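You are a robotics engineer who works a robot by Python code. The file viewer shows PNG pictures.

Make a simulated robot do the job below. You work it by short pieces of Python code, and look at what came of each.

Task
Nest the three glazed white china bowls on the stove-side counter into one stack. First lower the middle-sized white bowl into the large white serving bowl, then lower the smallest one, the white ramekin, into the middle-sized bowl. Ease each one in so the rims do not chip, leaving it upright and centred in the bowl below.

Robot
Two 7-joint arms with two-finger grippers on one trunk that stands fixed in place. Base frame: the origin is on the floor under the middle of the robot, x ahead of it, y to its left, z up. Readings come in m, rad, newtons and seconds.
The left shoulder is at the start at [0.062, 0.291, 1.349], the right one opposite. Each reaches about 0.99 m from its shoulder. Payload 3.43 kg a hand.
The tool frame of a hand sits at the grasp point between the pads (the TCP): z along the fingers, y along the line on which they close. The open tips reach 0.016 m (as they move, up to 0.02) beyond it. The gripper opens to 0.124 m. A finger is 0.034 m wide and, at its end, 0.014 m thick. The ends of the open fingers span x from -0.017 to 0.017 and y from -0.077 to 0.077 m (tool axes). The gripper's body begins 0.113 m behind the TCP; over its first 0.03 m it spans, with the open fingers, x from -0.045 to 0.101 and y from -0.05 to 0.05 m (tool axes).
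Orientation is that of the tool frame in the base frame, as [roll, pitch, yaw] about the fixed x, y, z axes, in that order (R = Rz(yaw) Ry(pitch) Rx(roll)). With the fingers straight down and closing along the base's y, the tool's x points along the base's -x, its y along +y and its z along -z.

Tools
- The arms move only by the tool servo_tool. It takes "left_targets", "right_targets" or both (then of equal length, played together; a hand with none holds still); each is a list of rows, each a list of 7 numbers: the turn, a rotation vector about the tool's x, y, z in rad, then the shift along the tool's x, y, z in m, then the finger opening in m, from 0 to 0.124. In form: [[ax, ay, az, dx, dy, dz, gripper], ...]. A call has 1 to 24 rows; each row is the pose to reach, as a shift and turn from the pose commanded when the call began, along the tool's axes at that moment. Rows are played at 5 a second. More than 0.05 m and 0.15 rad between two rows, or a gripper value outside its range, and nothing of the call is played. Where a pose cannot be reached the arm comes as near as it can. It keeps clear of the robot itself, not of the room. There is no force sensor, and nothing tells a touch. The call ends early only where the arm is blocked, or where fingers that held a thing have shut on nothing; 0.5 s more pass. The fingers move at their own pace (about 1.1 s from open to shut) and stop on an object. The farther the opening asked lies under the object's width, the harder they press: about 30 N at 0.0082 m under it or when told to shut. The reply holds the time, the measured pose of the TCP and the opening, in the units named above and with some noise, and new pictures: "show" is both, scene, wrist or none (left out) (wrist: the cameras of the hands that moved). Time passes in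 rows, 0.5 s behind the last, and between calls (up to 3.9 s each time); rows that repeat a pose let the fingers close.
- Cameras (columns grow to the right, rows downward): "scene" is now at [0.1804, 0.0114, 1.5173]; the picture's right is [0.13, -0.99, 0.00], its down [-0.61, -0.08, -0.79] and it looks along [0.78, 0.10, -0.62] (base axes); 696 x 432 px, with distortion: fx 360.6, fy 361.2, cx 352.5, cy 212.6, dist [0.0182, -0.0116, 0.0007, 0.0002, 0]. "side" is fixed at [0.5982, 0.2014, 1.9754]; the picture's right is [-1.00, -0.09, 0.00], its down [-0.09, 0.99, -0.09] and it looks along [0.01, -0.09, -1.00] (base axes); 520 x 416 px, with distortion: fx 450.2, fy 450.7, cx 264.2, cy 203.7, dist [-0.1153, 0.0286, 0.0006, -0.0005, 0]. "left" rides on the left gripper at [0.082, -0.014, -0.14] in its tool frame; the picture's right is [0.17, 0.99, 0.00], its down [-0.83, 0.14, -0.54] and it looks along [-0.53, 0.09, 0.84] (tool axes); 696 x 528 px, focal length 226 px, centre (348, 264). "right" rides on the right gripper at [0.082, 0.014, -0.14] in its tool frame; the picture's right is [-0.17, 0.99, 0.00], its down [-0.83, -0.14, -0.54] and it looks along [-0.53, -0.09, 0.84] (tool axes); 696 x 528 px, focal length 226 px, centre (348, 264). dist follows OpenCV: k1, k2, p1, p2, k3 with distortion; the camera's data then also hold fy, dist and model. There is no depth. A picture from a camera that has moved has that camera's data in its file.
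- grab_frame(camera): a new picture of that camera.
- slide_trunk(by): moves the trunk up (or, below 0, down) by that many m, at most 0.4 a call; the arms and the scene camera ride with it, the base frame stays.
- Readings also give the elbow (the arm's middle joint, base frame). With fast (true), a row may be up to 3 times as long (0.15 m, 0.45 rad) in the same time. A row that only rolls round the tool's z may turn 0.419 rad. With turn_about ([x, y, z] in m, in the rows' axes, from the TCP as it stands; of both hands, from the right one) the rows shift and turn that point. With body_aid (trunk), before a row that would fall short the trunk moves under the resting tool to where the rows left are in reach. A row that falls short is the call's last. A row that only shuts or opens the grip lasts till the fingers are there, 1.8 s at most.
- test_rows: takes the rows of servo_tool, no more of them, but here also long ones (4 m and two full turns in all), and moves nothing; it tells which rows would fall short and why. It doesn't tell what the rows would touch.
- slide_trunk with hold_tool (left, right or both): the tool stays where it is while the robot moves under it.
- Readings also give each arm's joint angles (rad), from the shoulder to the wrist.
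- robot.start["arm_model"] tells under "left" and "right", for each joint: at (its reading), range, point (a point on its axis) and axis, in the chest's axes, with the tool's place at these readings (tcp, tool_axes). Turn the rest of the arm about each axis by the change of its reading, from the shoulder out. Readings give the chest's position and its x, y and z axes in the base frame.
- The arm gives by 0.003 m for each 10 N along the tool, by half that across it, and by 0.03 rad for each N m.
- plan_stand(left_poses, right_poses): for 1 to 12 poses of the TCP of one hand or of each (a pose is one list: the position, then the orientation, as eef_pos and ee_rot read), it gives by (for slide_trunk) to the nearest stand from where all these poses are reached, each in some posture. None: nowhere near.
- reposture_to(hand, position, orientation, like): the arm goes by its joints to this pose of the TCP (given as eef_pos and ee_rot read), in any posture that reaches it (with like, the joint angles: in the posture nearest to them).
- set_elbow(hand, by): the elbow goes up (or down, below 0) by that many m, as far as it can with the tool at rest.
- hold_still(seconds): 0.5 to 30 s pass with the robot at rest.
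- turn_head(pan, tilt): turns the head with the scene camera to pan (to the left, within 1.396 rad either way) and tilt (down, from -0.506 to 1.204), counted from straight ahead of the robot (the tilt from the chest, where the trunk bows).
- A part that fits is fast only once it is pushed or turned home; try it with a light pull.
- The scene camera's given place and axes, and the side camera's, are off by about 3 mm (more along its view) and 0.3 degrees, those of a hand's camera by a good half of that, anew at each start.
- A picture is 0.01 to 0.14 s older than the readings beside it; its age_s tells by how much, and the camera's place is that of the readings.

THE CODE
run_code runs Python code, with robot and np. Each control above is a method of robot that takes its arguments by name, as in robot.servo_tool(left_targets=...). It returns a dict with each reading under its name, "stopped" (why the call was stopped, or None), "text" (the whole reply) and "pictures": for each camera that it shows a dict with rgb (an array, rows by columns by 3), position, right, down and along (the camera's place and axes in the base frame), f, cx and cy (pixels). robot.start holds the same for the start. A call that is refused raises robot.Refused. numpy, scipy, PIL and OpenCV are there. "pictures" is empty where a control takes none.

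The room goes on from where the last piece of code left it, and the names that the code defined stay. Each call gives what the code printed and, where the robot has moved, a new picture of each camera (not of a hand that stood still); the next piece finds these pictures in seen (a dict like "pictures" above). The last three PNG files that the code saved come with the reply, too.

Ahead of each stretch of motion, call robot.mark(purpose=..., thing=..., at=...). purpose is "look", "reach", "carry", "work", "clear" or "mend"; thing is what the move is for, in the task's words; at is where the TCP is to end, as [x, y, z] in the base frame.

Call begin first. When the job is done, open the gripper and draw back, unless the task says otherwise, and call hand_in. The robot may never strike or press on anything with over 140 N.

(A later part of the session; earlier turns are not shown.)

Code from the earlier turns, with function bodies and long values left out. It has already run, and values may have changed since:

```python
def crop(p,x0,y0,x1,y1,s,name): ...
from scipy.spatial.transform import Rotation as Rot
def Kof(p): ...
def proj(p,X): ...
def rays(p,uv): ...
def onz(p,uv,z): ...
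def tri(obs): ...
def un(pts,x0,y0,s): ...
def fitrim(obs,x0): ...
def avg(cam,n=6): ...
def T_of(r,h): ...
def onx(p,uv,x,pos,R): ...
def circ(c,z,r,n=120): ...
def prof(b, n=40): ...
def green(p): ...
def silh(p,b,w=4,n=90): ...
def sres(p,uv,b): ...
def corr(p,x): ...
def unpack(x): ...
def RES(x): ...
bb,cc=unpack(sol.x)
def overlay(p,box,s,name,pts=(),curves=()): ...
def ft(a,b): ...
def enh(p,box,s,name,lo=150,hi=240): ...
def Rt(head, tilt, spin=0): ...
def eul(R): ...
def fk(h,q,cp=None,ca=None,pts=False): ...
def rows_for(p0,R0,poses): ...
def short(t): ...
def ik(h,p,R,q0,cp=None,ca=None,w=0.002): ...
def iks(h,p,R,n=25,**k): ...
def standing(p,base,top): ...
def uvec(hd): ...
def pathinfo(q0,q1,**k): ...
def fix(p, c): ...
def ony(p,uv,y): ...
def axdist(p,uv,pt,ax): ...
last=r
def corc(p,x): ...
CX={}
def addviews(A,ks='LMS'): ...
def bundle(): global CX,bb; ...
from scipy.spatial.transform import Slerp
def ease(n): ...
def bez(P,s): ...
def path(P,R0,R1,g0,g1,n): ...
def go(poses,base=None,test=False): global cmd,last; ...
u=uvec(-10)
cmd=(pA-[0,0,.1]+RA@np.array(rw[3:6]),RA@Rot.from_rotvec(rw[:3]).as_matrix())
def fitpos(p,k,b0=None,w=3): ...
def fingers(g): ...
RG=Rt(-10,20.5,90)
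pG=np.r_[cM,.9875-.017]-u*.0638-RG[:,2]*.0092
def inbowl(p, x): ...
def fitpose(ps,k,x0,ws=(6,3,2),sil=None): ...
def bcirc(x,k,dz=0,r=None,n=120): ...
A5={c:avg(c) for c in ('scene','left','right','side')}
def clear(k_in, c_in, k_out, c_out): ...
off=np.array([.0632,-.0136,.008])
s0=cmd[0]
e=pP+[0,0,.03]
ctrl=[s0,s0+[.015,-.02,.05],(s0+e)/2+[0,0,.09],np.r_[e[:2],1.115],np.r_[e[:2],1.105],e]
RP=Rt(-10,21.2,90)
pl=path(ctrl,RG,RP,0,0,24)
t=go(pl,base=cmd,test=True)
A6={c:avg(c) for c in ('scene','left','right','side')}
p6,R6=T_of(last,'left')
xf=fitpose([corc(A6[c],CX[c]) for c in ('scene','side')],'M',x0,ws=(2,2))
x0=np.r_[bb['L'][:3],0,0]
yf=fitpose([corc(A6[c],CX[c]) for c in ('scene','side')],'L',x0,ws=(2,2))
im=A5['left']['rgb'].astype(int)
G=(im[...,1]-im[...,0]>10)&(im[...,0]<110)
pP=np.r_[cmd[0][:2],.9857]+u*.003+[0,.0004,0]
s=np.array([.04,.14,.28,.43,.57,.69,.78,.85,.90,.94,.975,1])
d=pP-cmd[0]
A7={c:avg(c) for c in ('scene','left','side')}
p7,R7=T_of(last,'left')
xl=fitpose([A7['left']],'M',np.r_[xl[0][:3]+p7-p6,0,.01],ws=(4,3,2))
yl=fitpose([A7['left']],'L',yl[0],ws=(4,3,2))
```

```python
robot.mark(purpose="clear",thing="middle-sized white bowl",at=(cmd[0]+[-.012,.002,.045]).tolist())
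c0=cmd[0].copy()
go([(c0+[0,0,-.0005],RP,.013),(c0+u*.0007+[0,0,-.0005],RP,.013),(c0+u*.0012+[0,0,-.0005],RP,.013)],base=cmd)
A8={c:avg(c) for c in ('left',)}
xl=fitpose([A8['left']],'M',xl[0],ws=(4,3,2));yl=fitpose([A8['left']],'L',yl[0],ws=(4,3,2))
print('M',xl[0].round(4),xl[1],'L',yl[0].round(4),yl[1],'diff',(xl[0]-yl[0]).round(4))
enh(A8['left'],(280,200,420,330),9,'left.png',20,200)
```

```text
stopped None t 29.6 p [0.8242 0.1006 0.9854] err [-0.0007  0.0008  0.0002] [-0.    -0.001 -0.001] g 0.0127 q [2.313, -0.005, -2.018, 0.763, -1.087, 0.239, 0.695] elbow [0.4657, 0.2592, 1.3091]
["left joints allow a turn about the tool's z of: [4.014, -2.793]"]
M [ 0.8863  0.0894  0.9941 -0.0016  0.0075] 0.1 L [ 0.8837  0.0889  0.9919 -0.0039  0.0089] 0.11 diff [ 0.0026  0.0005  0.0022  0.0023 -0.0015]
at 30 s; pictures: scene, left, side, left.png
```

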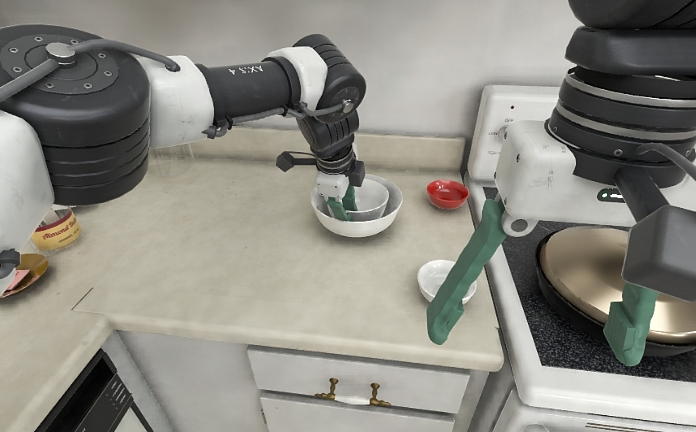

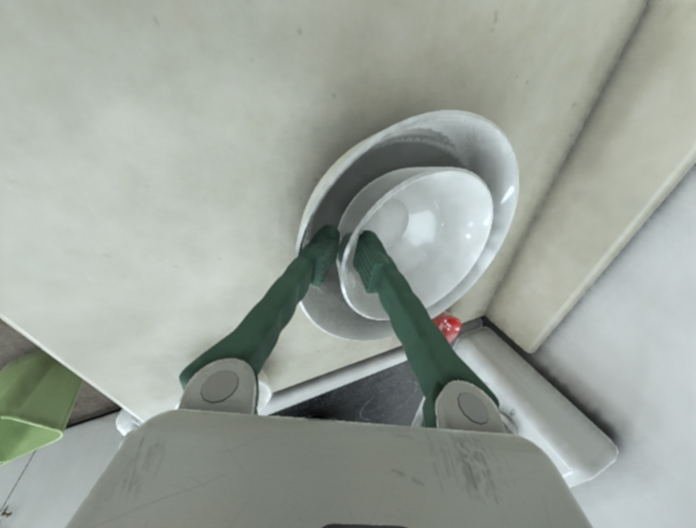

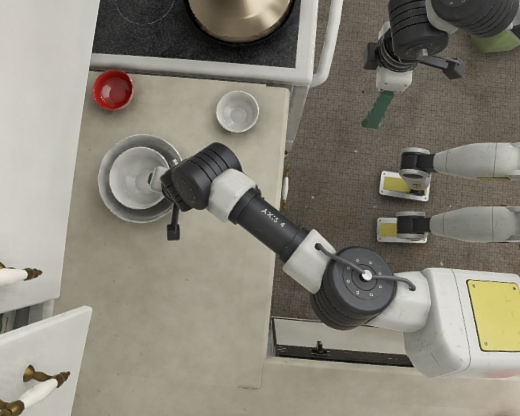

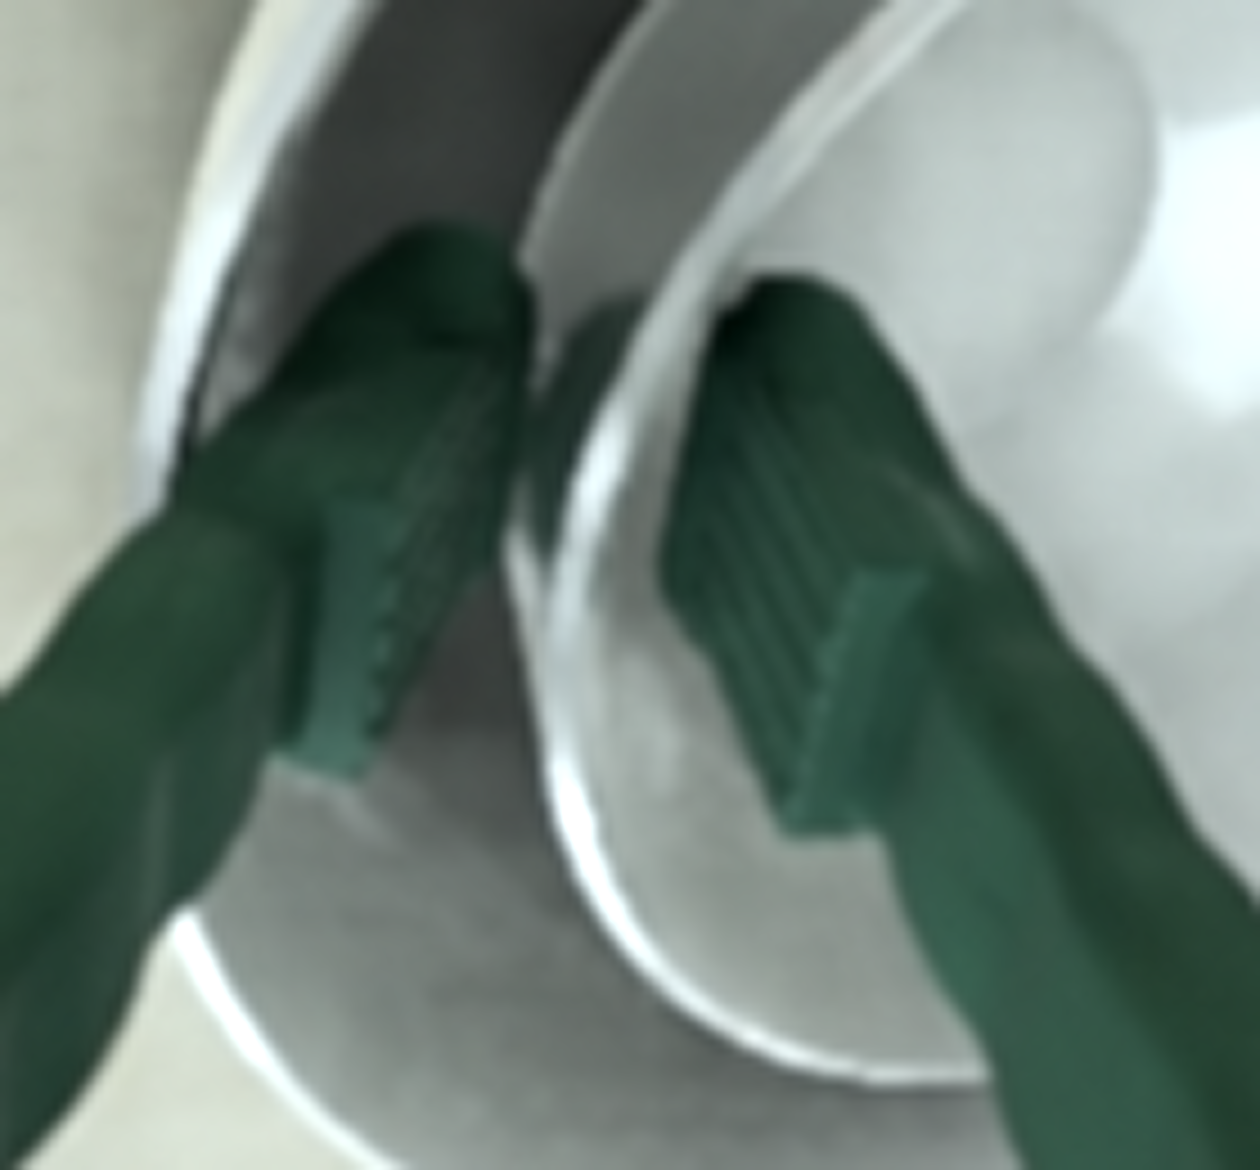

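```python
RS=Rt(-20,32,180);uS=uvec(-20)
cS=np.array([.6877,-.0935]);zS=.9575
tipS=np.r_[cS,zS-.008]+uS*.006
pS=tipS-RS[:,2]*.012
up=-uS*np.sin(np.radians(12))+np.array([0,0,np.cos(np.radians(12))])
pSpre=pS+up*.038
w17=-u*np.sin(np.radians(17))+np.array([0,0,np.cos(np.radians(17))])
c0=cmd[0].copy()
lift=[(c0+w17*d,RP,.013) for d in (.003,.009,.018,.029,.042)]
n=19;t=np.arange(1,n+1)/n
ctrl=[lift[-1][0],lift[-1][0]+w17*.04,pSpre+up*.075,pSpre]
Ltot=np.linalg.norm(np.diff(bez(ctrl,np.linspace(0,1,50)),axis=0),axis=1).sum();v0=.013*n/Ltot
s=(3*t**2-2*t**3)+v0*(t-2*t**2+t**3)
X=bez(ctrl,s);sr=np.r_[ease(n-1),1];Rs=Slerp([0,1],Rot.from_matrix([RP,RS]))(sr).as_matrix()
plS=lift+[(X[i],Rs[i],.013 if i<3 else .036) for i in range(n)]
print(pS,pSpre,X.round(3).tolist())
print(go(plS,base=cmd,test=True))
pQ=pS+[.8866-cS[0],.087-cS[1],.013]
print(go(plS[4::2]+[plS[-1],(pS,RS,.036),(pS+[0,0,.09],RS,.05),(pQ+[0,0,.095],RS,.05),(pQ,RS,.05)],base=cmd,test=True))
q=np.array(last['left_joint angles']);ck=dict(cp=last['chest position'],ca=last['chest axes'])
_,_,JR=fk('right',last['right_joint angles'],pts=True,**ck);print('right',JR[3:].round(2).tolist(),last['right_eef_pos'])
for p,R,g in plS[::4]+[(pS,RS,0),(pS+[0,0,.09],RS,0),(pQ+[0,0,.095],RS,0),(pQ,RS,0)]:
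    q,e=ik('left',p,R,q,**ck);J=fk('left',q,pts=True,**ck)[2];print(round(e,3),q.round(2),J[3].round(2),J[4].round(2),J[5].round(2))
```

```text
[ 0.68736262 -0.0933772   0.95967658] [ 0.67993844 -0.09067502  0.99684619] [[0.806, 0.097, 1.036], [0.797, 0.087, 1.042], [0.786, 0.075, 1.047], [0.776, 0.062, 1.05], [0.765, 0.047, 1.052], [0.754, 0.032, 1.053], [0.743, 0.017, 1.053], [0.732, 0.002, 1.052], [0.721, -0.013, 1.051], [0.712, -0.028, 1.048], [0.703, -0.042, 1.044], [0.695, -0.055, 1.039], [0.688, -0.067, 1.033], [0.683, -0.076, 1.025], [0.68, -0.083, 1.017], [0.679, -0.088, 1.009], [0.679, -0.09, 1.003], [0.68, -0.091, 0.998], [0.68, -0.091, 0.997]]
every row is in reach
every row is in reach
right [[0.37, -0.39, 1.48], [0.37, -0.11, 1.48], [0.42, -0.1, 1.42], [0.42, -0.1, 1.36]] [0.4218, -0.1013, 1.1753]
0.0 [ 2.32 -0.01 -2.02  0.77 -1.09  0.24  0.7 ] [0.47 0.26 1.31] [0.7  0.11 1.28] [0.74 0.12 1.22]
0.0 [ 2.38  0.03 -1.99  0.85 -1.14  0.24  0.72] [0.46 0.27 1.34] [0.68 0.11 1.32] [0.73 0.12 1.25]
0.0 [ 2.46  0.04 -1.96  1.06 -1.16  0.18  0.71] [0.45 0.28 1.37] [0.64 0.07 1.34] [0.68 0.08 1.28]
0.0 [ 2.53 -0.01 -1.99  1.28 -1.09  0.1   0.46] [0.44 0.26 1.39] [0.58 0.02 1.34] [0.62 0.02 1.27]
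0.0 [ 2.58 -0.09 -2.05  1.42 -0.96  0.03  0.09] [0.43 0.23 1.41] [ 0.53 -0.01  1.32] [ 0.58 -0.02  1.25]
0.0 [ 2.58 -0.15 -2.13  1.46 -0.85 -0.01 -0.19] [0.43 0.2  1.4 ] [ 0.52 -0.03  1.29] [ 0.56 -0.05  1.22]
0.0 [ 2.47 -0.18 -2.16  1.4  -0.81 -0.08 -0.28] [0.44 0.2  1.36] [ 0.53 -0.03  1.24] [ 0.57 -0.05  1.17]
0.0 [ 2.59 -0.13 -2.03  1.4  -0.93  0.03 -0.31] [0.43 0.21 1.41] [ 0.52 -0.03  1.32] [ 0.57 -0.05  1.26]
0.0 [ 2.46 -0.04 -2.37  0.75 -0.67  0.49 -0.77] [0.45 0.25 1.36] [0.7  0.13 1.32] [0.76 0.13 1.28]
0.0 [ 2.32 -0.03 -2.37  0.76 -0.6   0.37 -0.77] [0.47 0.26 1.3 ] [0.7  0.13 1.23] [0.76 0.13 1.18]
at 30 s; pictures: scene, side
```

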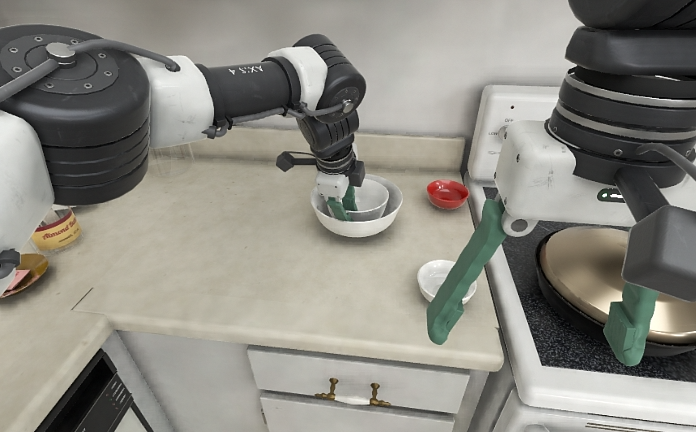

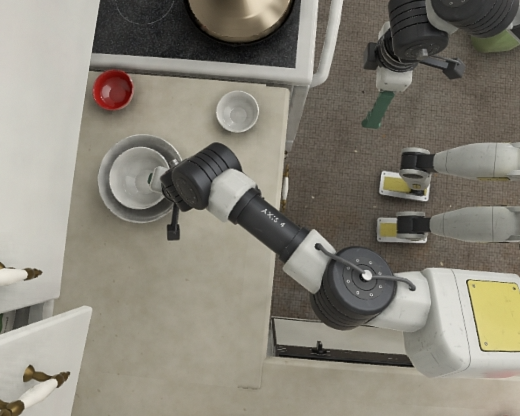

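```python
hS=-45
RS=Rt(hS,32,0);uS=uvec(hS);RQ=Rt(-25,32,0)
tipS=np.r_[cS,zS-.008]+uS*.006
pS=tipS-RS[:,2]*.012
up=-uS*np.sin(np.radians(10))+np.array([0,0,np.cos(np.radians(10))])
pSpre=pS+up*.036
n=16;t=np.arange(1,n+1)/n
ctrl=[lift[-1][0],lift[-1][0]+w17*.035,pSpre+[0,0,.065],pSpre]
Ltot=np.linalg.norm(np.diff(bez(ctrl,np.linspace(0,1,50)),axis=0),axis=1).sum();v0=.013*n/Ltot
s=(3*t**2-2*t**3)+v0*(t-2*t**2+t**3)
X=bez(ctrl,s);sr=np.r_[ease(n-1),1];Rs=Slerp([0,1],Rot.from_matrix([RP,RS]))(sr).as_matrix()
plS=lift+[(X[i],Rs[i],.013 if i<3 else .036) for i in range(n)]
print(go(plS,base=cmd,test=True))
pQ=pS+[.8866-cS[0],.087-cS[1],.013]
print(go(plS[4::2]+[plS[-1],(pS,RS,.036),(pS+[0,0,.09],RS,.05),(pQ+[0,0,.095],RQ,.05),(pQ,RQ,.05)],base=cmd,test=True))
q=np.array(last['left_joint angles'])
for p,R,g in plS[::4]+[(pS,RS,0),(pS+[0,0,.09],RS,0),(pQ+[0,0,.095],RQ,0),(pQ,RQ,0)]:
    q,e=ik('left',p,R,q,**ck);J=fk('left',q,pts=True,**ck)[2]
    seg=J[3]+np.linspace(0,1,20)[:,None]*(J[4]-J[3])
    print(round(e,3),q.round(2),J[3].round(2),J[4].round(2),J[5].round(2),'to right hand',np.linalg.norm(seg-[.445,-.05,1.31],axis=1).min().round(3))
```

```text
every row is in reach
every row is in reach
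0.0 [ 2.32 -0.01 -2.02  0.77 -1.09  0.24  0.7 ] [0.47 0.26 1.31] [0.7  0.11 1.28] [0.74 0.12 1.22] to right hand 0.27
0.0 [ 2.38  0.03 -1.99  0.85 -1.14  0.24  0.72] [0.46 0.27 1.34] [0.68 0.11 1.32] [0.73 0.12 1.25] to right hand 0.271
0.0 [ 2.41  0.05 -1.86  1.   -1.2   0.18  0.99] [0.46 0.28 1.35] [0.65 0.08 1.35] [0.69 0.08 1.28] to right hand 0.243
0.0 [ 2.34  0.08 -1.68  1.19 -1.2   0.05  1.5 ] [0.46 0.29 1.33] [0.62 0.06 1.34] [0.65 0.04 1.27] to right hand 0.205
0.0 [ 2.23  0.09 -1.57  1.35 -1.14 -0.14  1.94] [0.47 0.29 1.29] [0.58 0.04 1.3 ] [0.6  0.01 1.23] to right hand 0.166
0.0 [ 2.17  0.09 -1.57  1.39 -1.1  -0.21  2.04] [0.47 0.29 1.27] [0.58 0.04 1.27] [0.59 0.   1.2 ] to right hand 0.163
0.0 [ 2.11  0.08 -1.6   1.35 -1.04 -0.24  2.  ] [0.47 0.29 1.25] [0.58 0.04 1.24] [ 0.6  -0.    1.17] to right hand 0.178
0.0 [ 2.25  0.07 -1.53  1.35 -1.16 -0.14  2.05] [0.47 0.29 1.3 ] [0.58 0.03 1.33] [ 0.6  -0.    1.26] to right hand 0.156
0.0 [ 2.32 -0.03 -1.9   0.51 -1.01  0.3   1.84] [0.46 0.25 1.32] [0.72 0.14 1.34] [0.77 0.14 1.28] to right hand 0.282
0.0 [ 2.19  0.01 -1.89  0.58 -0.89  0.19  1.86] [0.47 0.26 1.26] [0.72 0.15 1.24] [0.77 0.14 1.18] to right hand 0.3
at 30 s; pictures: scene, side
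```

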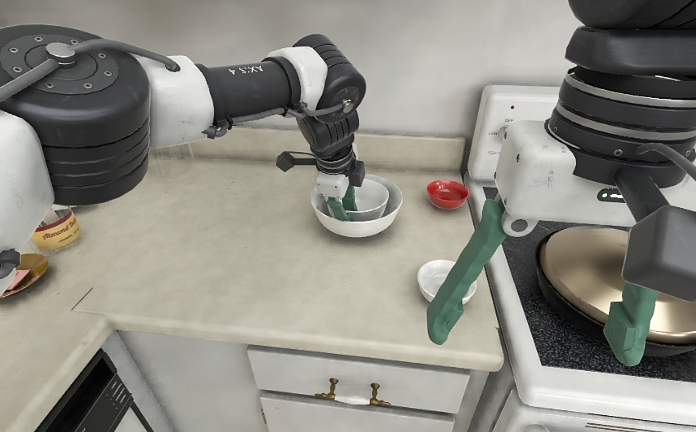

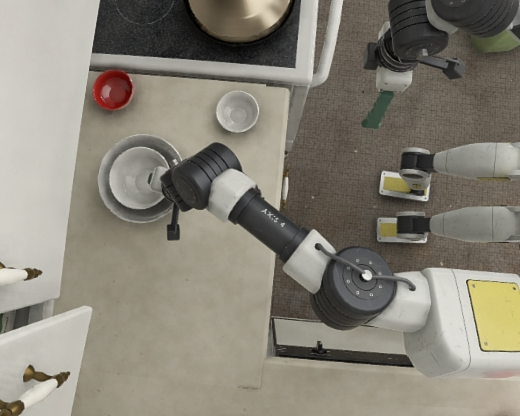

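```python
robot.mark(purpose="clear",thing="middle-sized white bowl",at=(c0+w17*.042).tolist())
go([(c0+w17*d,RP,.013) for d in (.003,.010,.021,.033,.042)],base=cmd)
if last['stopped'] is None:
    robot.mark(purpose="reach",thing="white ramekin",at=pS.tolist())
    pl=path(ctrl,RP,RS,.013,.036,16)
    go([(p,R,.013 if i<4 else .036) for i,(p,R,g) in enumerate(pl)],base=cmd)
A9={c:avg(c) for c in ('scene','left','right','side')}
p9,R9=T_of(last,'left')
x0=np.r_[bb['S'][:3],0,0]
sl=fitpose([A9['left']],'S',x0);sf=fitpose([corc(A9[c],CX[c]) for c in ('right','side')],'S',x0,ws=(2,2))
print('S left',sl[0].round(4),sl[1],'fixed',sf[0].round(4),sf[1])
overlay(A9['left'],(250,170,450,340),7,'left.png',sl[2],[bcirc(sl[0],'S',r=.0455,dz=-.002),bcirc(sl[0],'S',r=.0195,dz=-.034,n=40)])
```

```text
stopped None t 31.1 p [0.813  0.1009 1.0261] err [ 0.0002 -0.0011  0.0007] [-0.004 -0.004 -0.001] g 0.0127 q [2.382, 0.037, -1.967, 0.857, -1.148, 0.223, 0.721] elbow [0.4585, 0.2756, 1.3363]
["left joints allow a turn about the tool's z of: [4.189, -2.618]"]
stopped None t 34.7 p [ 0.6823 -0.0891  0.9948] err [-0.0007 -0.0003 -0.0003] [ 0.004 -0.002  0.   ] g 0.036 q [2.154, 0.093, -1.548, 1.388, -1.112, -0.229, 2.03] elbow [0.4723, 0.2957, 1.2632]
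["left joints allow a turn about the tool's z of: [2.967, -1.222]"]
S left [ 0.6885 -0.093   0.9575 -0.0204  0.009 ] 0.26 fixed [ 0.6888 -0.0939  0.9592  0.0119  0.1196] 0.18
at 35 s; pictures: scene, left, side, left.png
```

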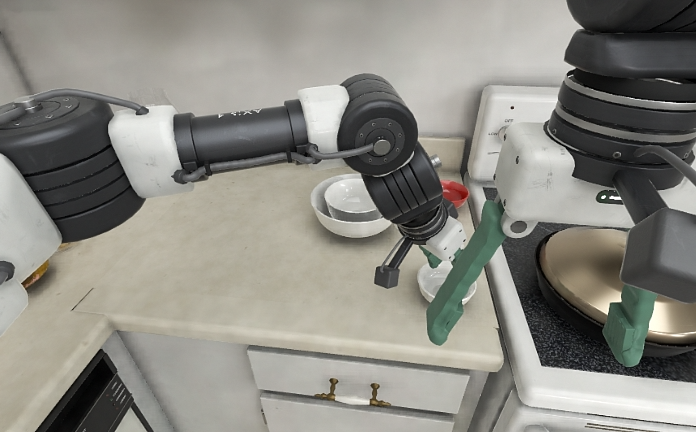

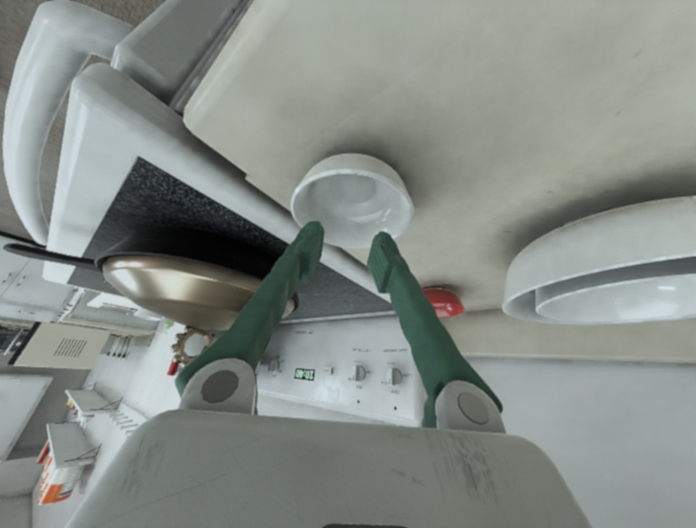

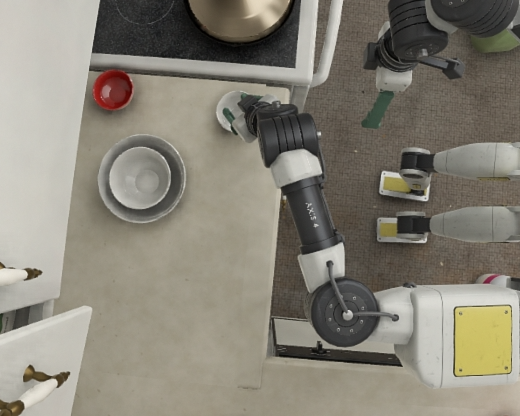

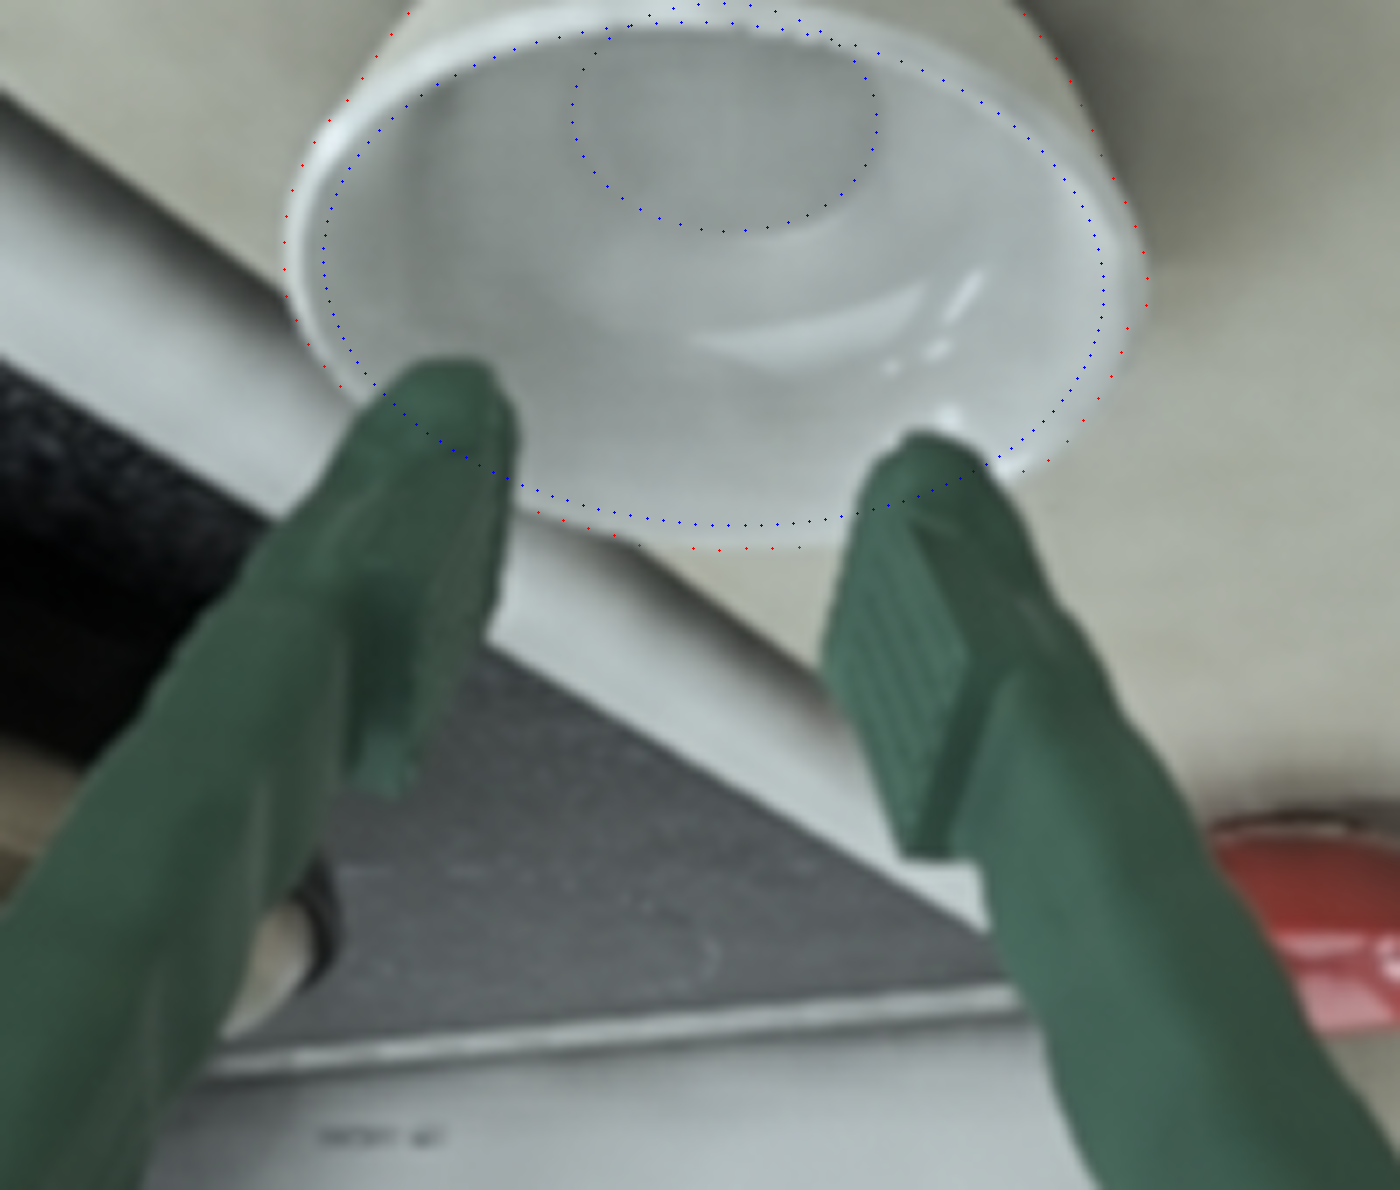

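```python
def tips(g,zc=None):
    y=g/2+.0078;z=-.1085+np.sqrt(.1217**2-(y-.036)**2) if zc is None else zc
    return np.array([[x,sg*y,z] for sg in (1,-1) for x in (.0103,-.0103)])
def balls(p,C,r=.0068):
    out=[]
    for c in C:
        d=c-p['position'];d/=np.linalg.norm(d);a=np.cross(d,[0,0,1]);a/=np.linalg.norm(a);b=np.cross(d,a);t=np.linspace(0,2*np.pi,40)[:,None]
        out.append(c+r*(np.cos(t)*a+np.sin(t)*b))
    return np.vstack(out)
C=p9+tips(.036)@R9.T;print(tips(.036))
print(fitpos(A9['left'],'S',w=4))
overlay(A9['left'],(280,140,430,290),8,'left.png',[],[balls(A9['left'],C)])
pr=corc(A9['right'],CX['right']);overlay(pr,(335,265,425,345),12,'right.png',[],[balls(pr,C),circ(bb['S'],bb['S'][2],.048)])
ps=corc(A9['side'],CX['side']);overlay(ps,(208,82,268,142),16,'side.png',[],[balls(ps,C),circ(bb['S'],bb['S'][2],.048)])
print('M now',fitpose([corc(A9[c],CX[c]) for c in ('scene','side')],'M',[.8866,.087,.9943,0,0],ws=(2,2))[:2])
```

```text
[[ 0.0103     0.0258     0.0127718]
 [-0.0103     0.0258     0.0127718]
 [ 0.0103    -0.0258     0.0127718]
 [-0.0103    -0.0258     0.0127718]]
(array([ 0.6883, -0.0929,  0.9578]), np.float64(0.66))
M now (array([ 0.88664657,  0.08686377,  0.99602457, -0.02175937,  0.02669585]), np.float64(0.13))
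at 35 s; pictures: left.png, right.png, side.png
```

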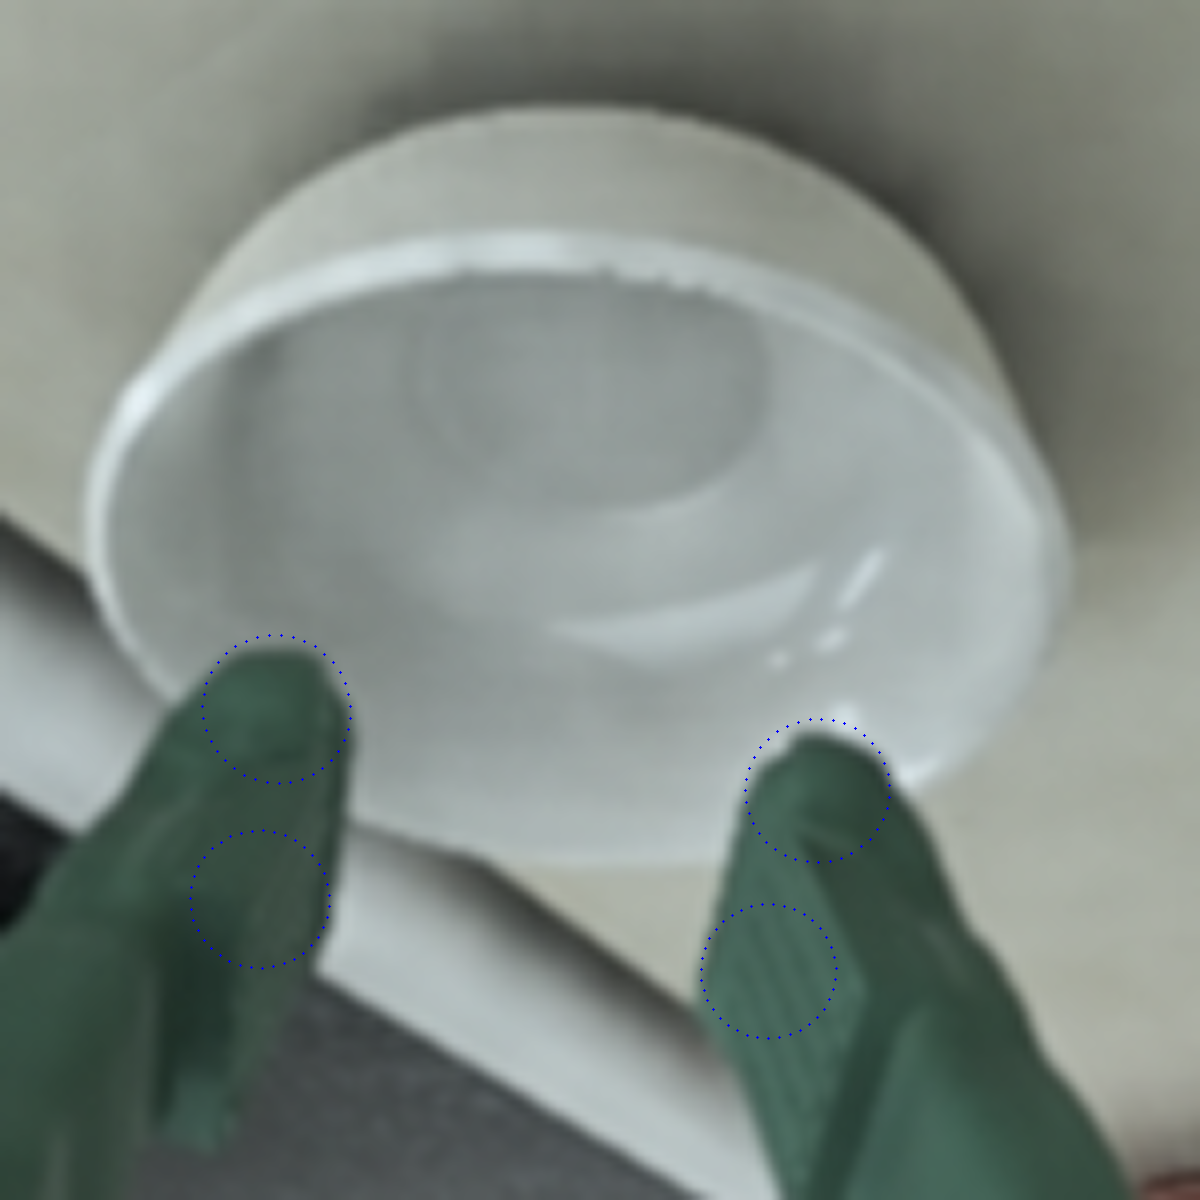

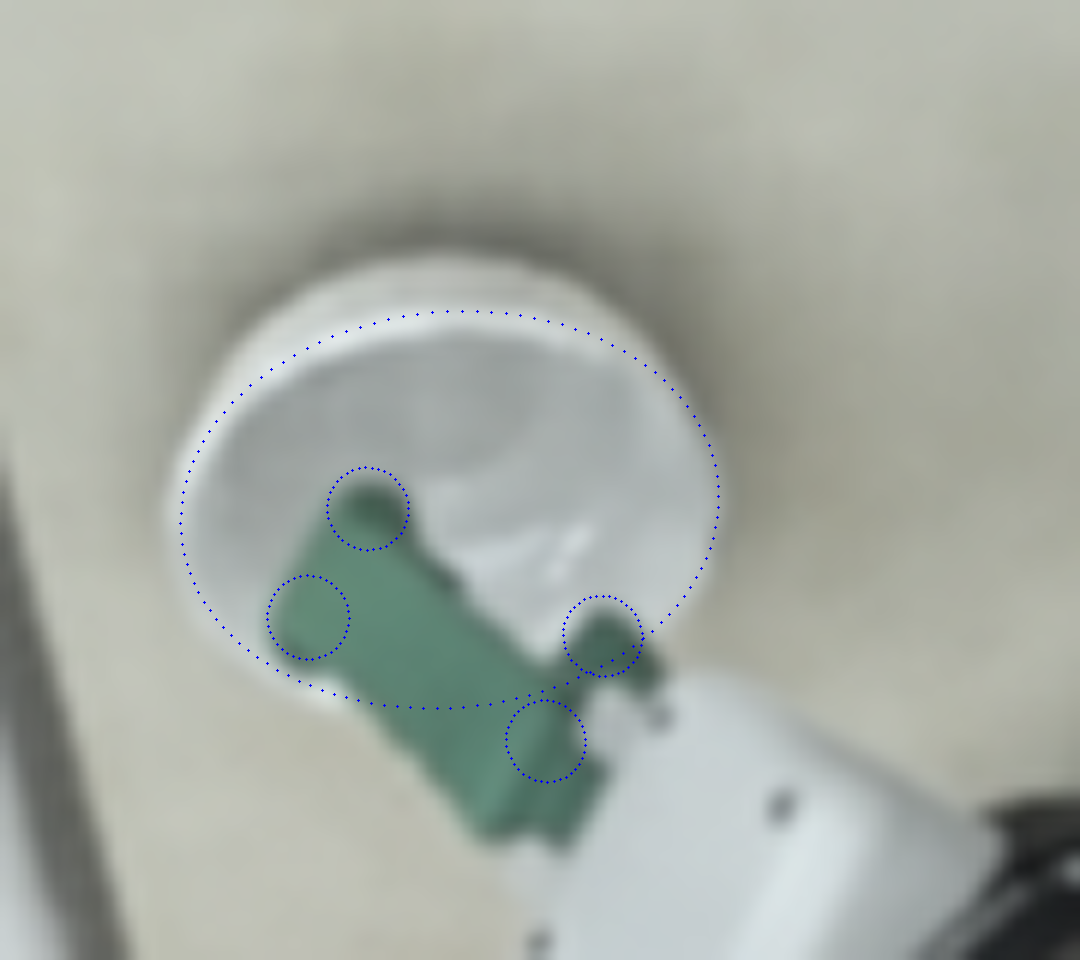

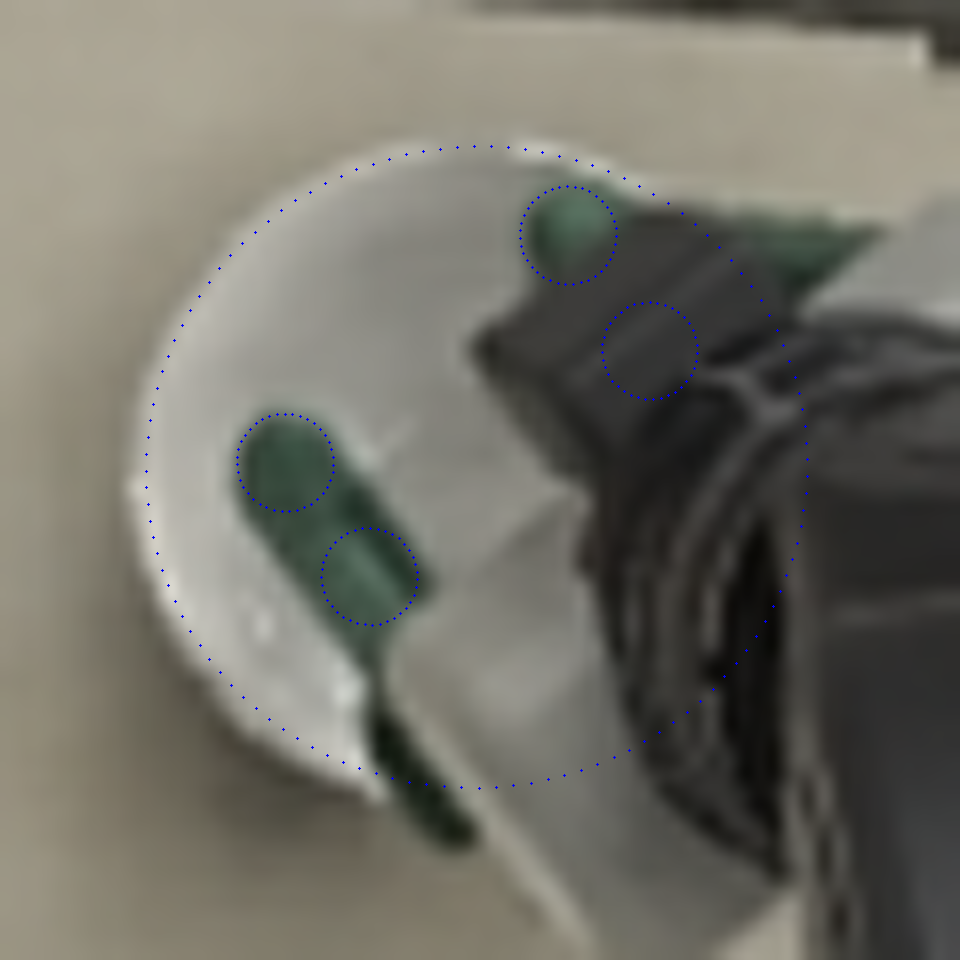

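```python
cS=np.array([.6882,-.0929]);zS=.9577
pS=np.r_[cS,zS-.0085]+uS*.005-RS[:,2]*.013+[.0005,.0002,.0002]
robot.mark(purpose="reach",thing="white ramekin",at=pS.tolist())
pl=path([cmd[0],pS],RS,RS,.036,.046,6)
pl=[(p,R,g) for (p,R,_),g in zip(pl,(.036,.036,.040,.040,.045,.045))]+[(pS,RS,g) for g in (.0495,.0535,.0595)]
go(pl,base=cmd)
A10={c:avg(c) for c in ('scene','left','right','side')}
p10,R10=T_of(last,'left')
s10=fitpose([A10['left']],'S',sl[0]);print(s10[0].round(4),s10[1],'in tool',((s10[0][:3]-p10)@R10).round(4))
overlay(A10['left'],(250,160,450,320),7,'left.png',s10[2],[balls(A10['left'],p10+tips(last['left_gripper_width'])@R10.T)])
```

```text
stopped None t 41.4 p [ 0.6875 -0.0906  0.9605] err [0.0001 0.0008 0.0001] [-0.004 -0.001 -0.006] g 0.0543 q [2.093, 0.089, -1.571, 1.356, -1.054, -0.26, 1.977] elbow [0.4729, 0.2932, 1.2407]
["left joints allow a turn about the tool's z of: [2.618, -1.396]"]
[ 0.686  -0.0919  0.9596  0.0151  0.0294] 0.32 in tool [ 0.0006 -0.0019  0.0007]
at 41 s; pictures: scene, left, side, left.png
```

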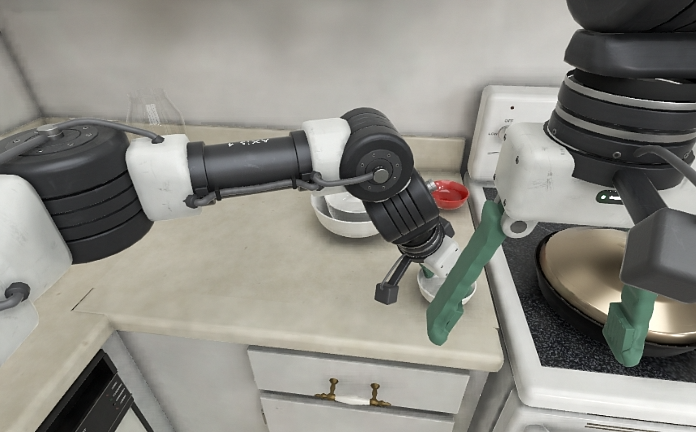

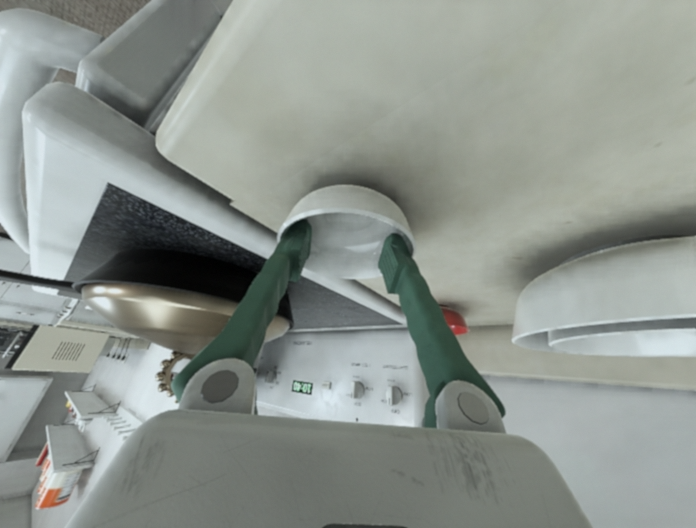

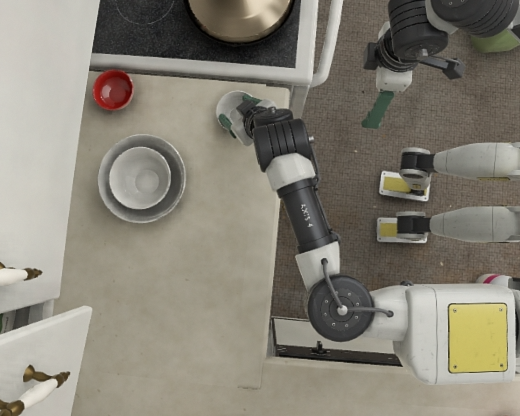

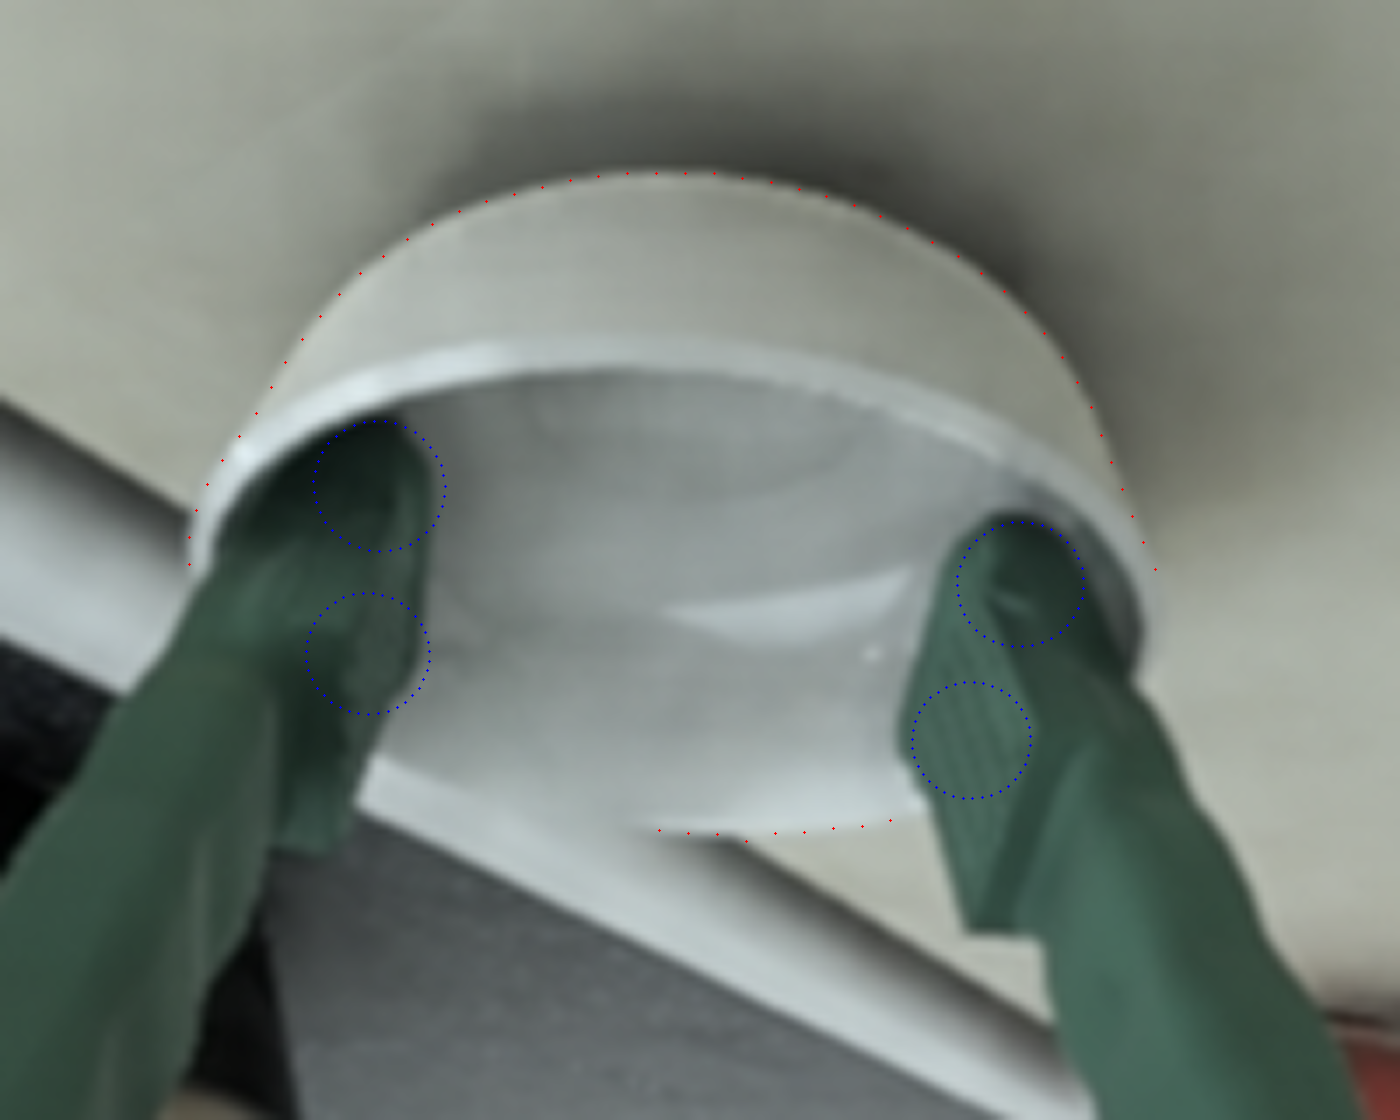

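```python
gS=.0595
pQ=pS+[.8866-cS[0],.087-cS[1],.0128]
robot.mark(purpose="carry",thing="white ramekin",at=pQ.tolist())
go(path([pS,pS+[0,0,.009]],RS,RS,gS,gS,5),base=cmd)
A11={c:avg(c) for c in ('scene','left','right')}
p11,R11=T_of(last,'left')
s11=fitpose([A11['left']],'S',s10[0]+np.r_[p11-p10,0,0]);print(s11[0].round(4),s11[1],'in tool',((s11[0][:3]-p11)@R11).round(4))
overlay(A11['left'],(250,160,450,320),7,'left.png',s10[2])
```

```text
stopped None t 42.9 p [ 0.6874 -0.0905  0.9689] err [ 0.      0.0009 -0.0005] [-0.004 -0.001 -0.006] g 0.0543 q [2.105, 0.089, -1.56, 1.358, -1.068, -0.253, 1.983] elbow [0.4736, 0.2917, 1.2427]
["left joints allow a turn about the tool's z of: [2.618, -1.222]"]
[ 0.6861 -0.0916  0.97   -0.0153  0.0565] 0.24 in tool [-0.0005 -0.0017 -0.001 ]
at 43 s; pictures: scene, left, side, left.png
```

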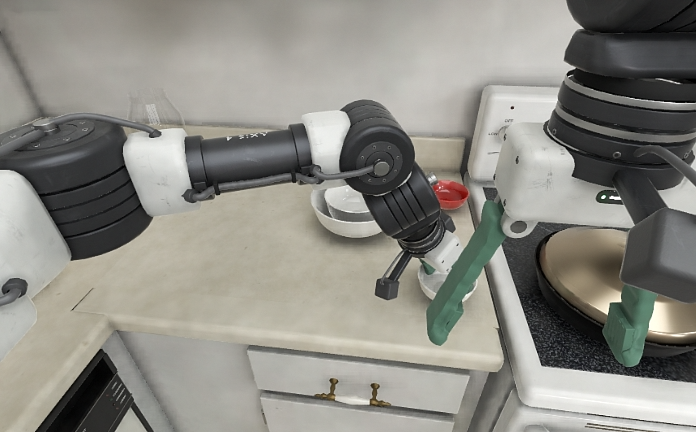

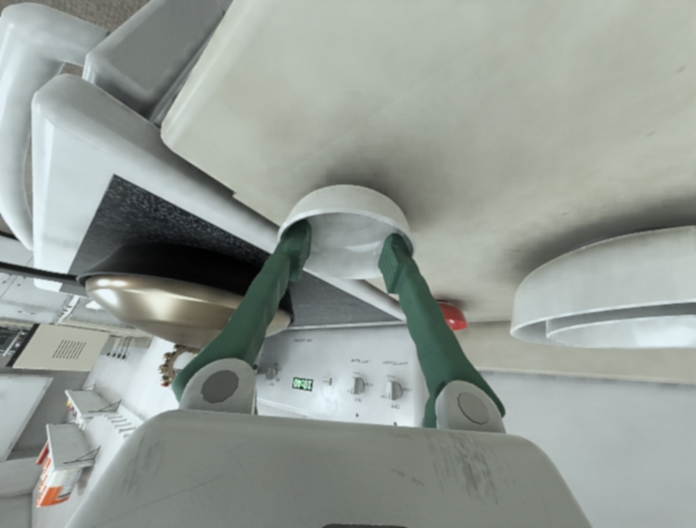

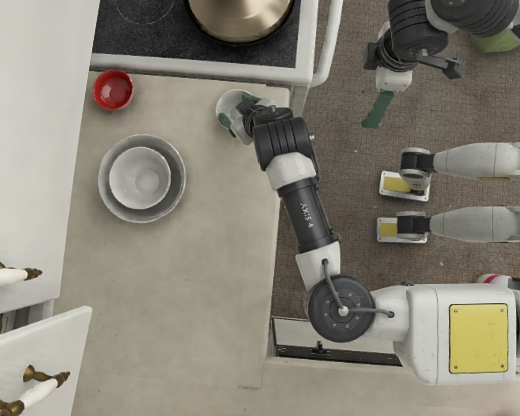

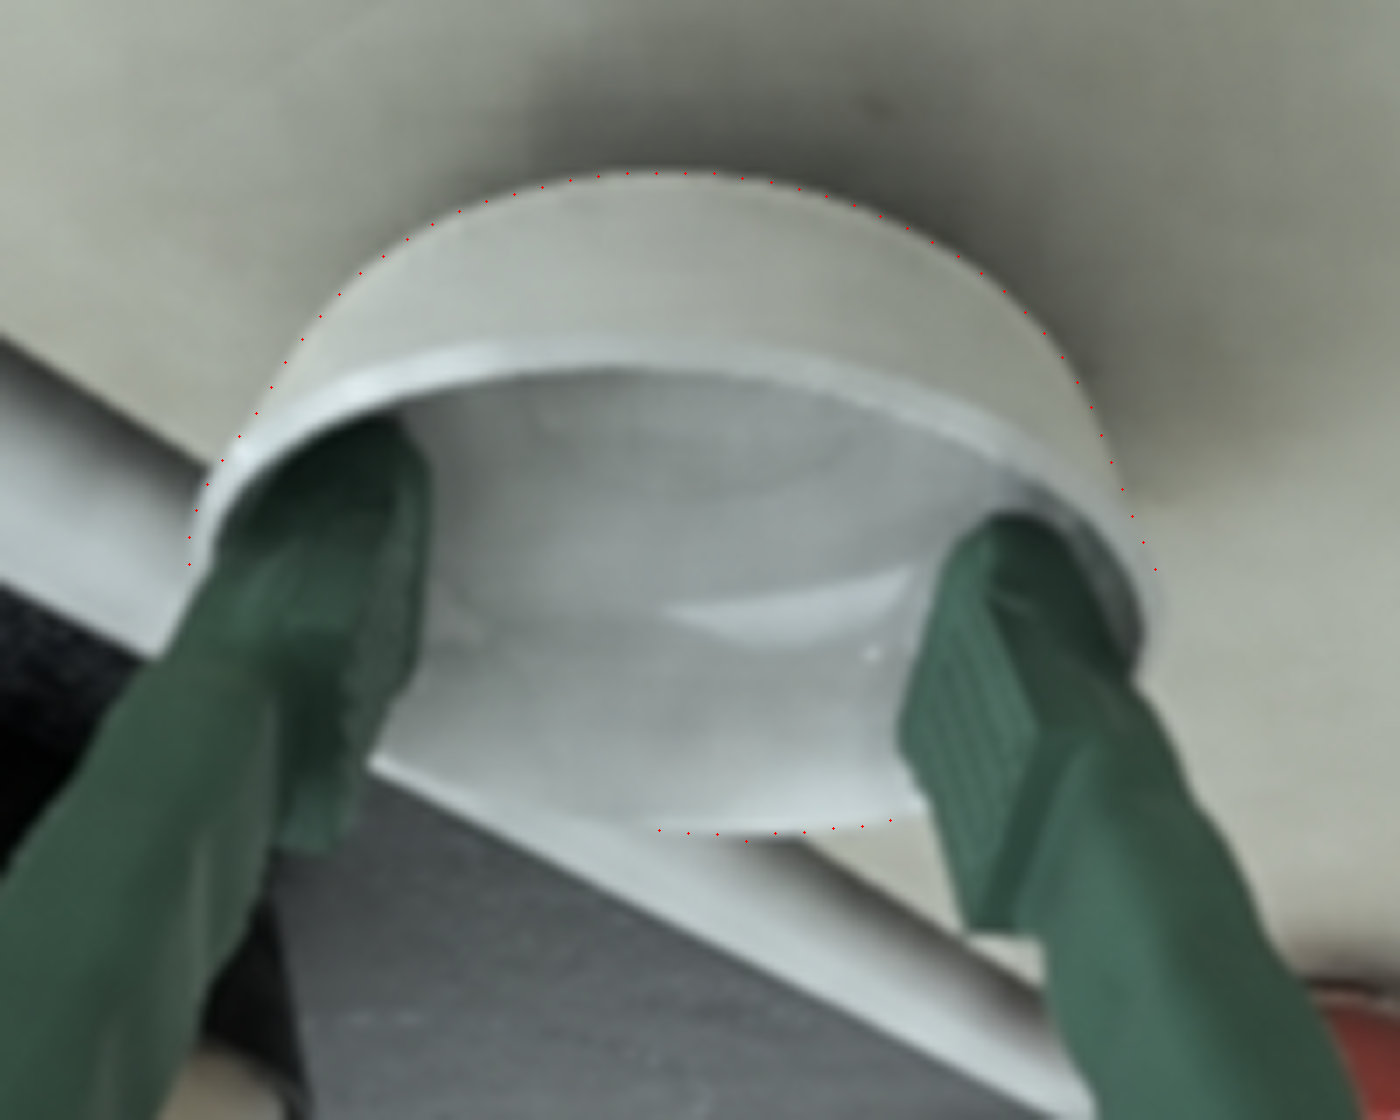

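```python
cMn=np.array([.8865,.0877,.9945]);offT=np.array([.0015,-.0017,.002])
pQ=np.r_[cMn[:2]-(RQ@offT)[:2],.9728]
s0=cmd[0];e=pQ+[0,0,.024]
ctrl=[s0,s0+[0,0,.07],s0+[.03,.03,.11],np.r_[e[:2],1.085],np.r_[e[:2],1.075],e]
X=bez(ctrl,ease(24));sr=np.r_[ease(19),np.ones(5)];Rs=Slerp([0,1],Rot.from_matrix([RS,RQ]))(sr).as_matrix()
pl=[(X[i],Rs[i],gS) for i in range(24)]
cl=[min(clear('S',p+R@offT,'L',bb['L'][:3]),clear('S',p+R@offT,'M',cMn)) for p,R,_ in pl]
print(pQ,np.round(cl,3),X[:,2].max())
t=go(pl,base=cmd,test=True);print(t)
if min(cl)>.012 and 'every' in t:
    robot.mark(purpose="carry",thing="white ramekin",at=pQ.tolist())
    go(pl,base=cmd)
    A12={c:avg(c) for c in ('scene','left','side')}
    p12,R12=T_of(last,'left')
    overlay(A12['left'],(190,100,520,350),4,'left.png',s10[2],[circ(cMn,cMn[2],.068),circ(bb['L'],.9921,.0978)])
    cs=p12+R12@offT
    overlay(corc(A12['side'],CX['side']),(85,120,205,240),9,'side.png',[],[circ(cMn,cMn[2],.068),circ(cs,cs[2],.048)])
    overlay(corc(A12['scene'],CX['scene']),(300,160,415,245),10,'scene.png',[],[circ(cMn,cMn[2],.068),circ(cs,cs[2],.048)])
```

```text
[0.8874108  0.08915103 0.9728    ] [0.119 0.118 0.117 0.114 0.11  0.104 0.094 0.082 0.067 0.053 0.041 0.033
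 0.033 0.031 0.03  0.027 0.027 0.027 0.025 0.022 0.019 0.017 0.016 0.016] 1.0698435195250755
every row is in reach
stopped None t 48.0 p [0.8879 0.0888 0.9968] err [ 0.0005 -0.0004  0.    ] [-0.001  0.001  0.003] g 0.0543 q [2.164, -0.014, -1.637, 0.456, -1.033, 0.056, 1.644] elbow [0.4699, 0.2543, 1.2641]
["left joints allow a turn about the tool's z of: [5.411, -4.014]"]
at 48 s; pictures: scene, left, side, left.png, side.png, scene.png
```

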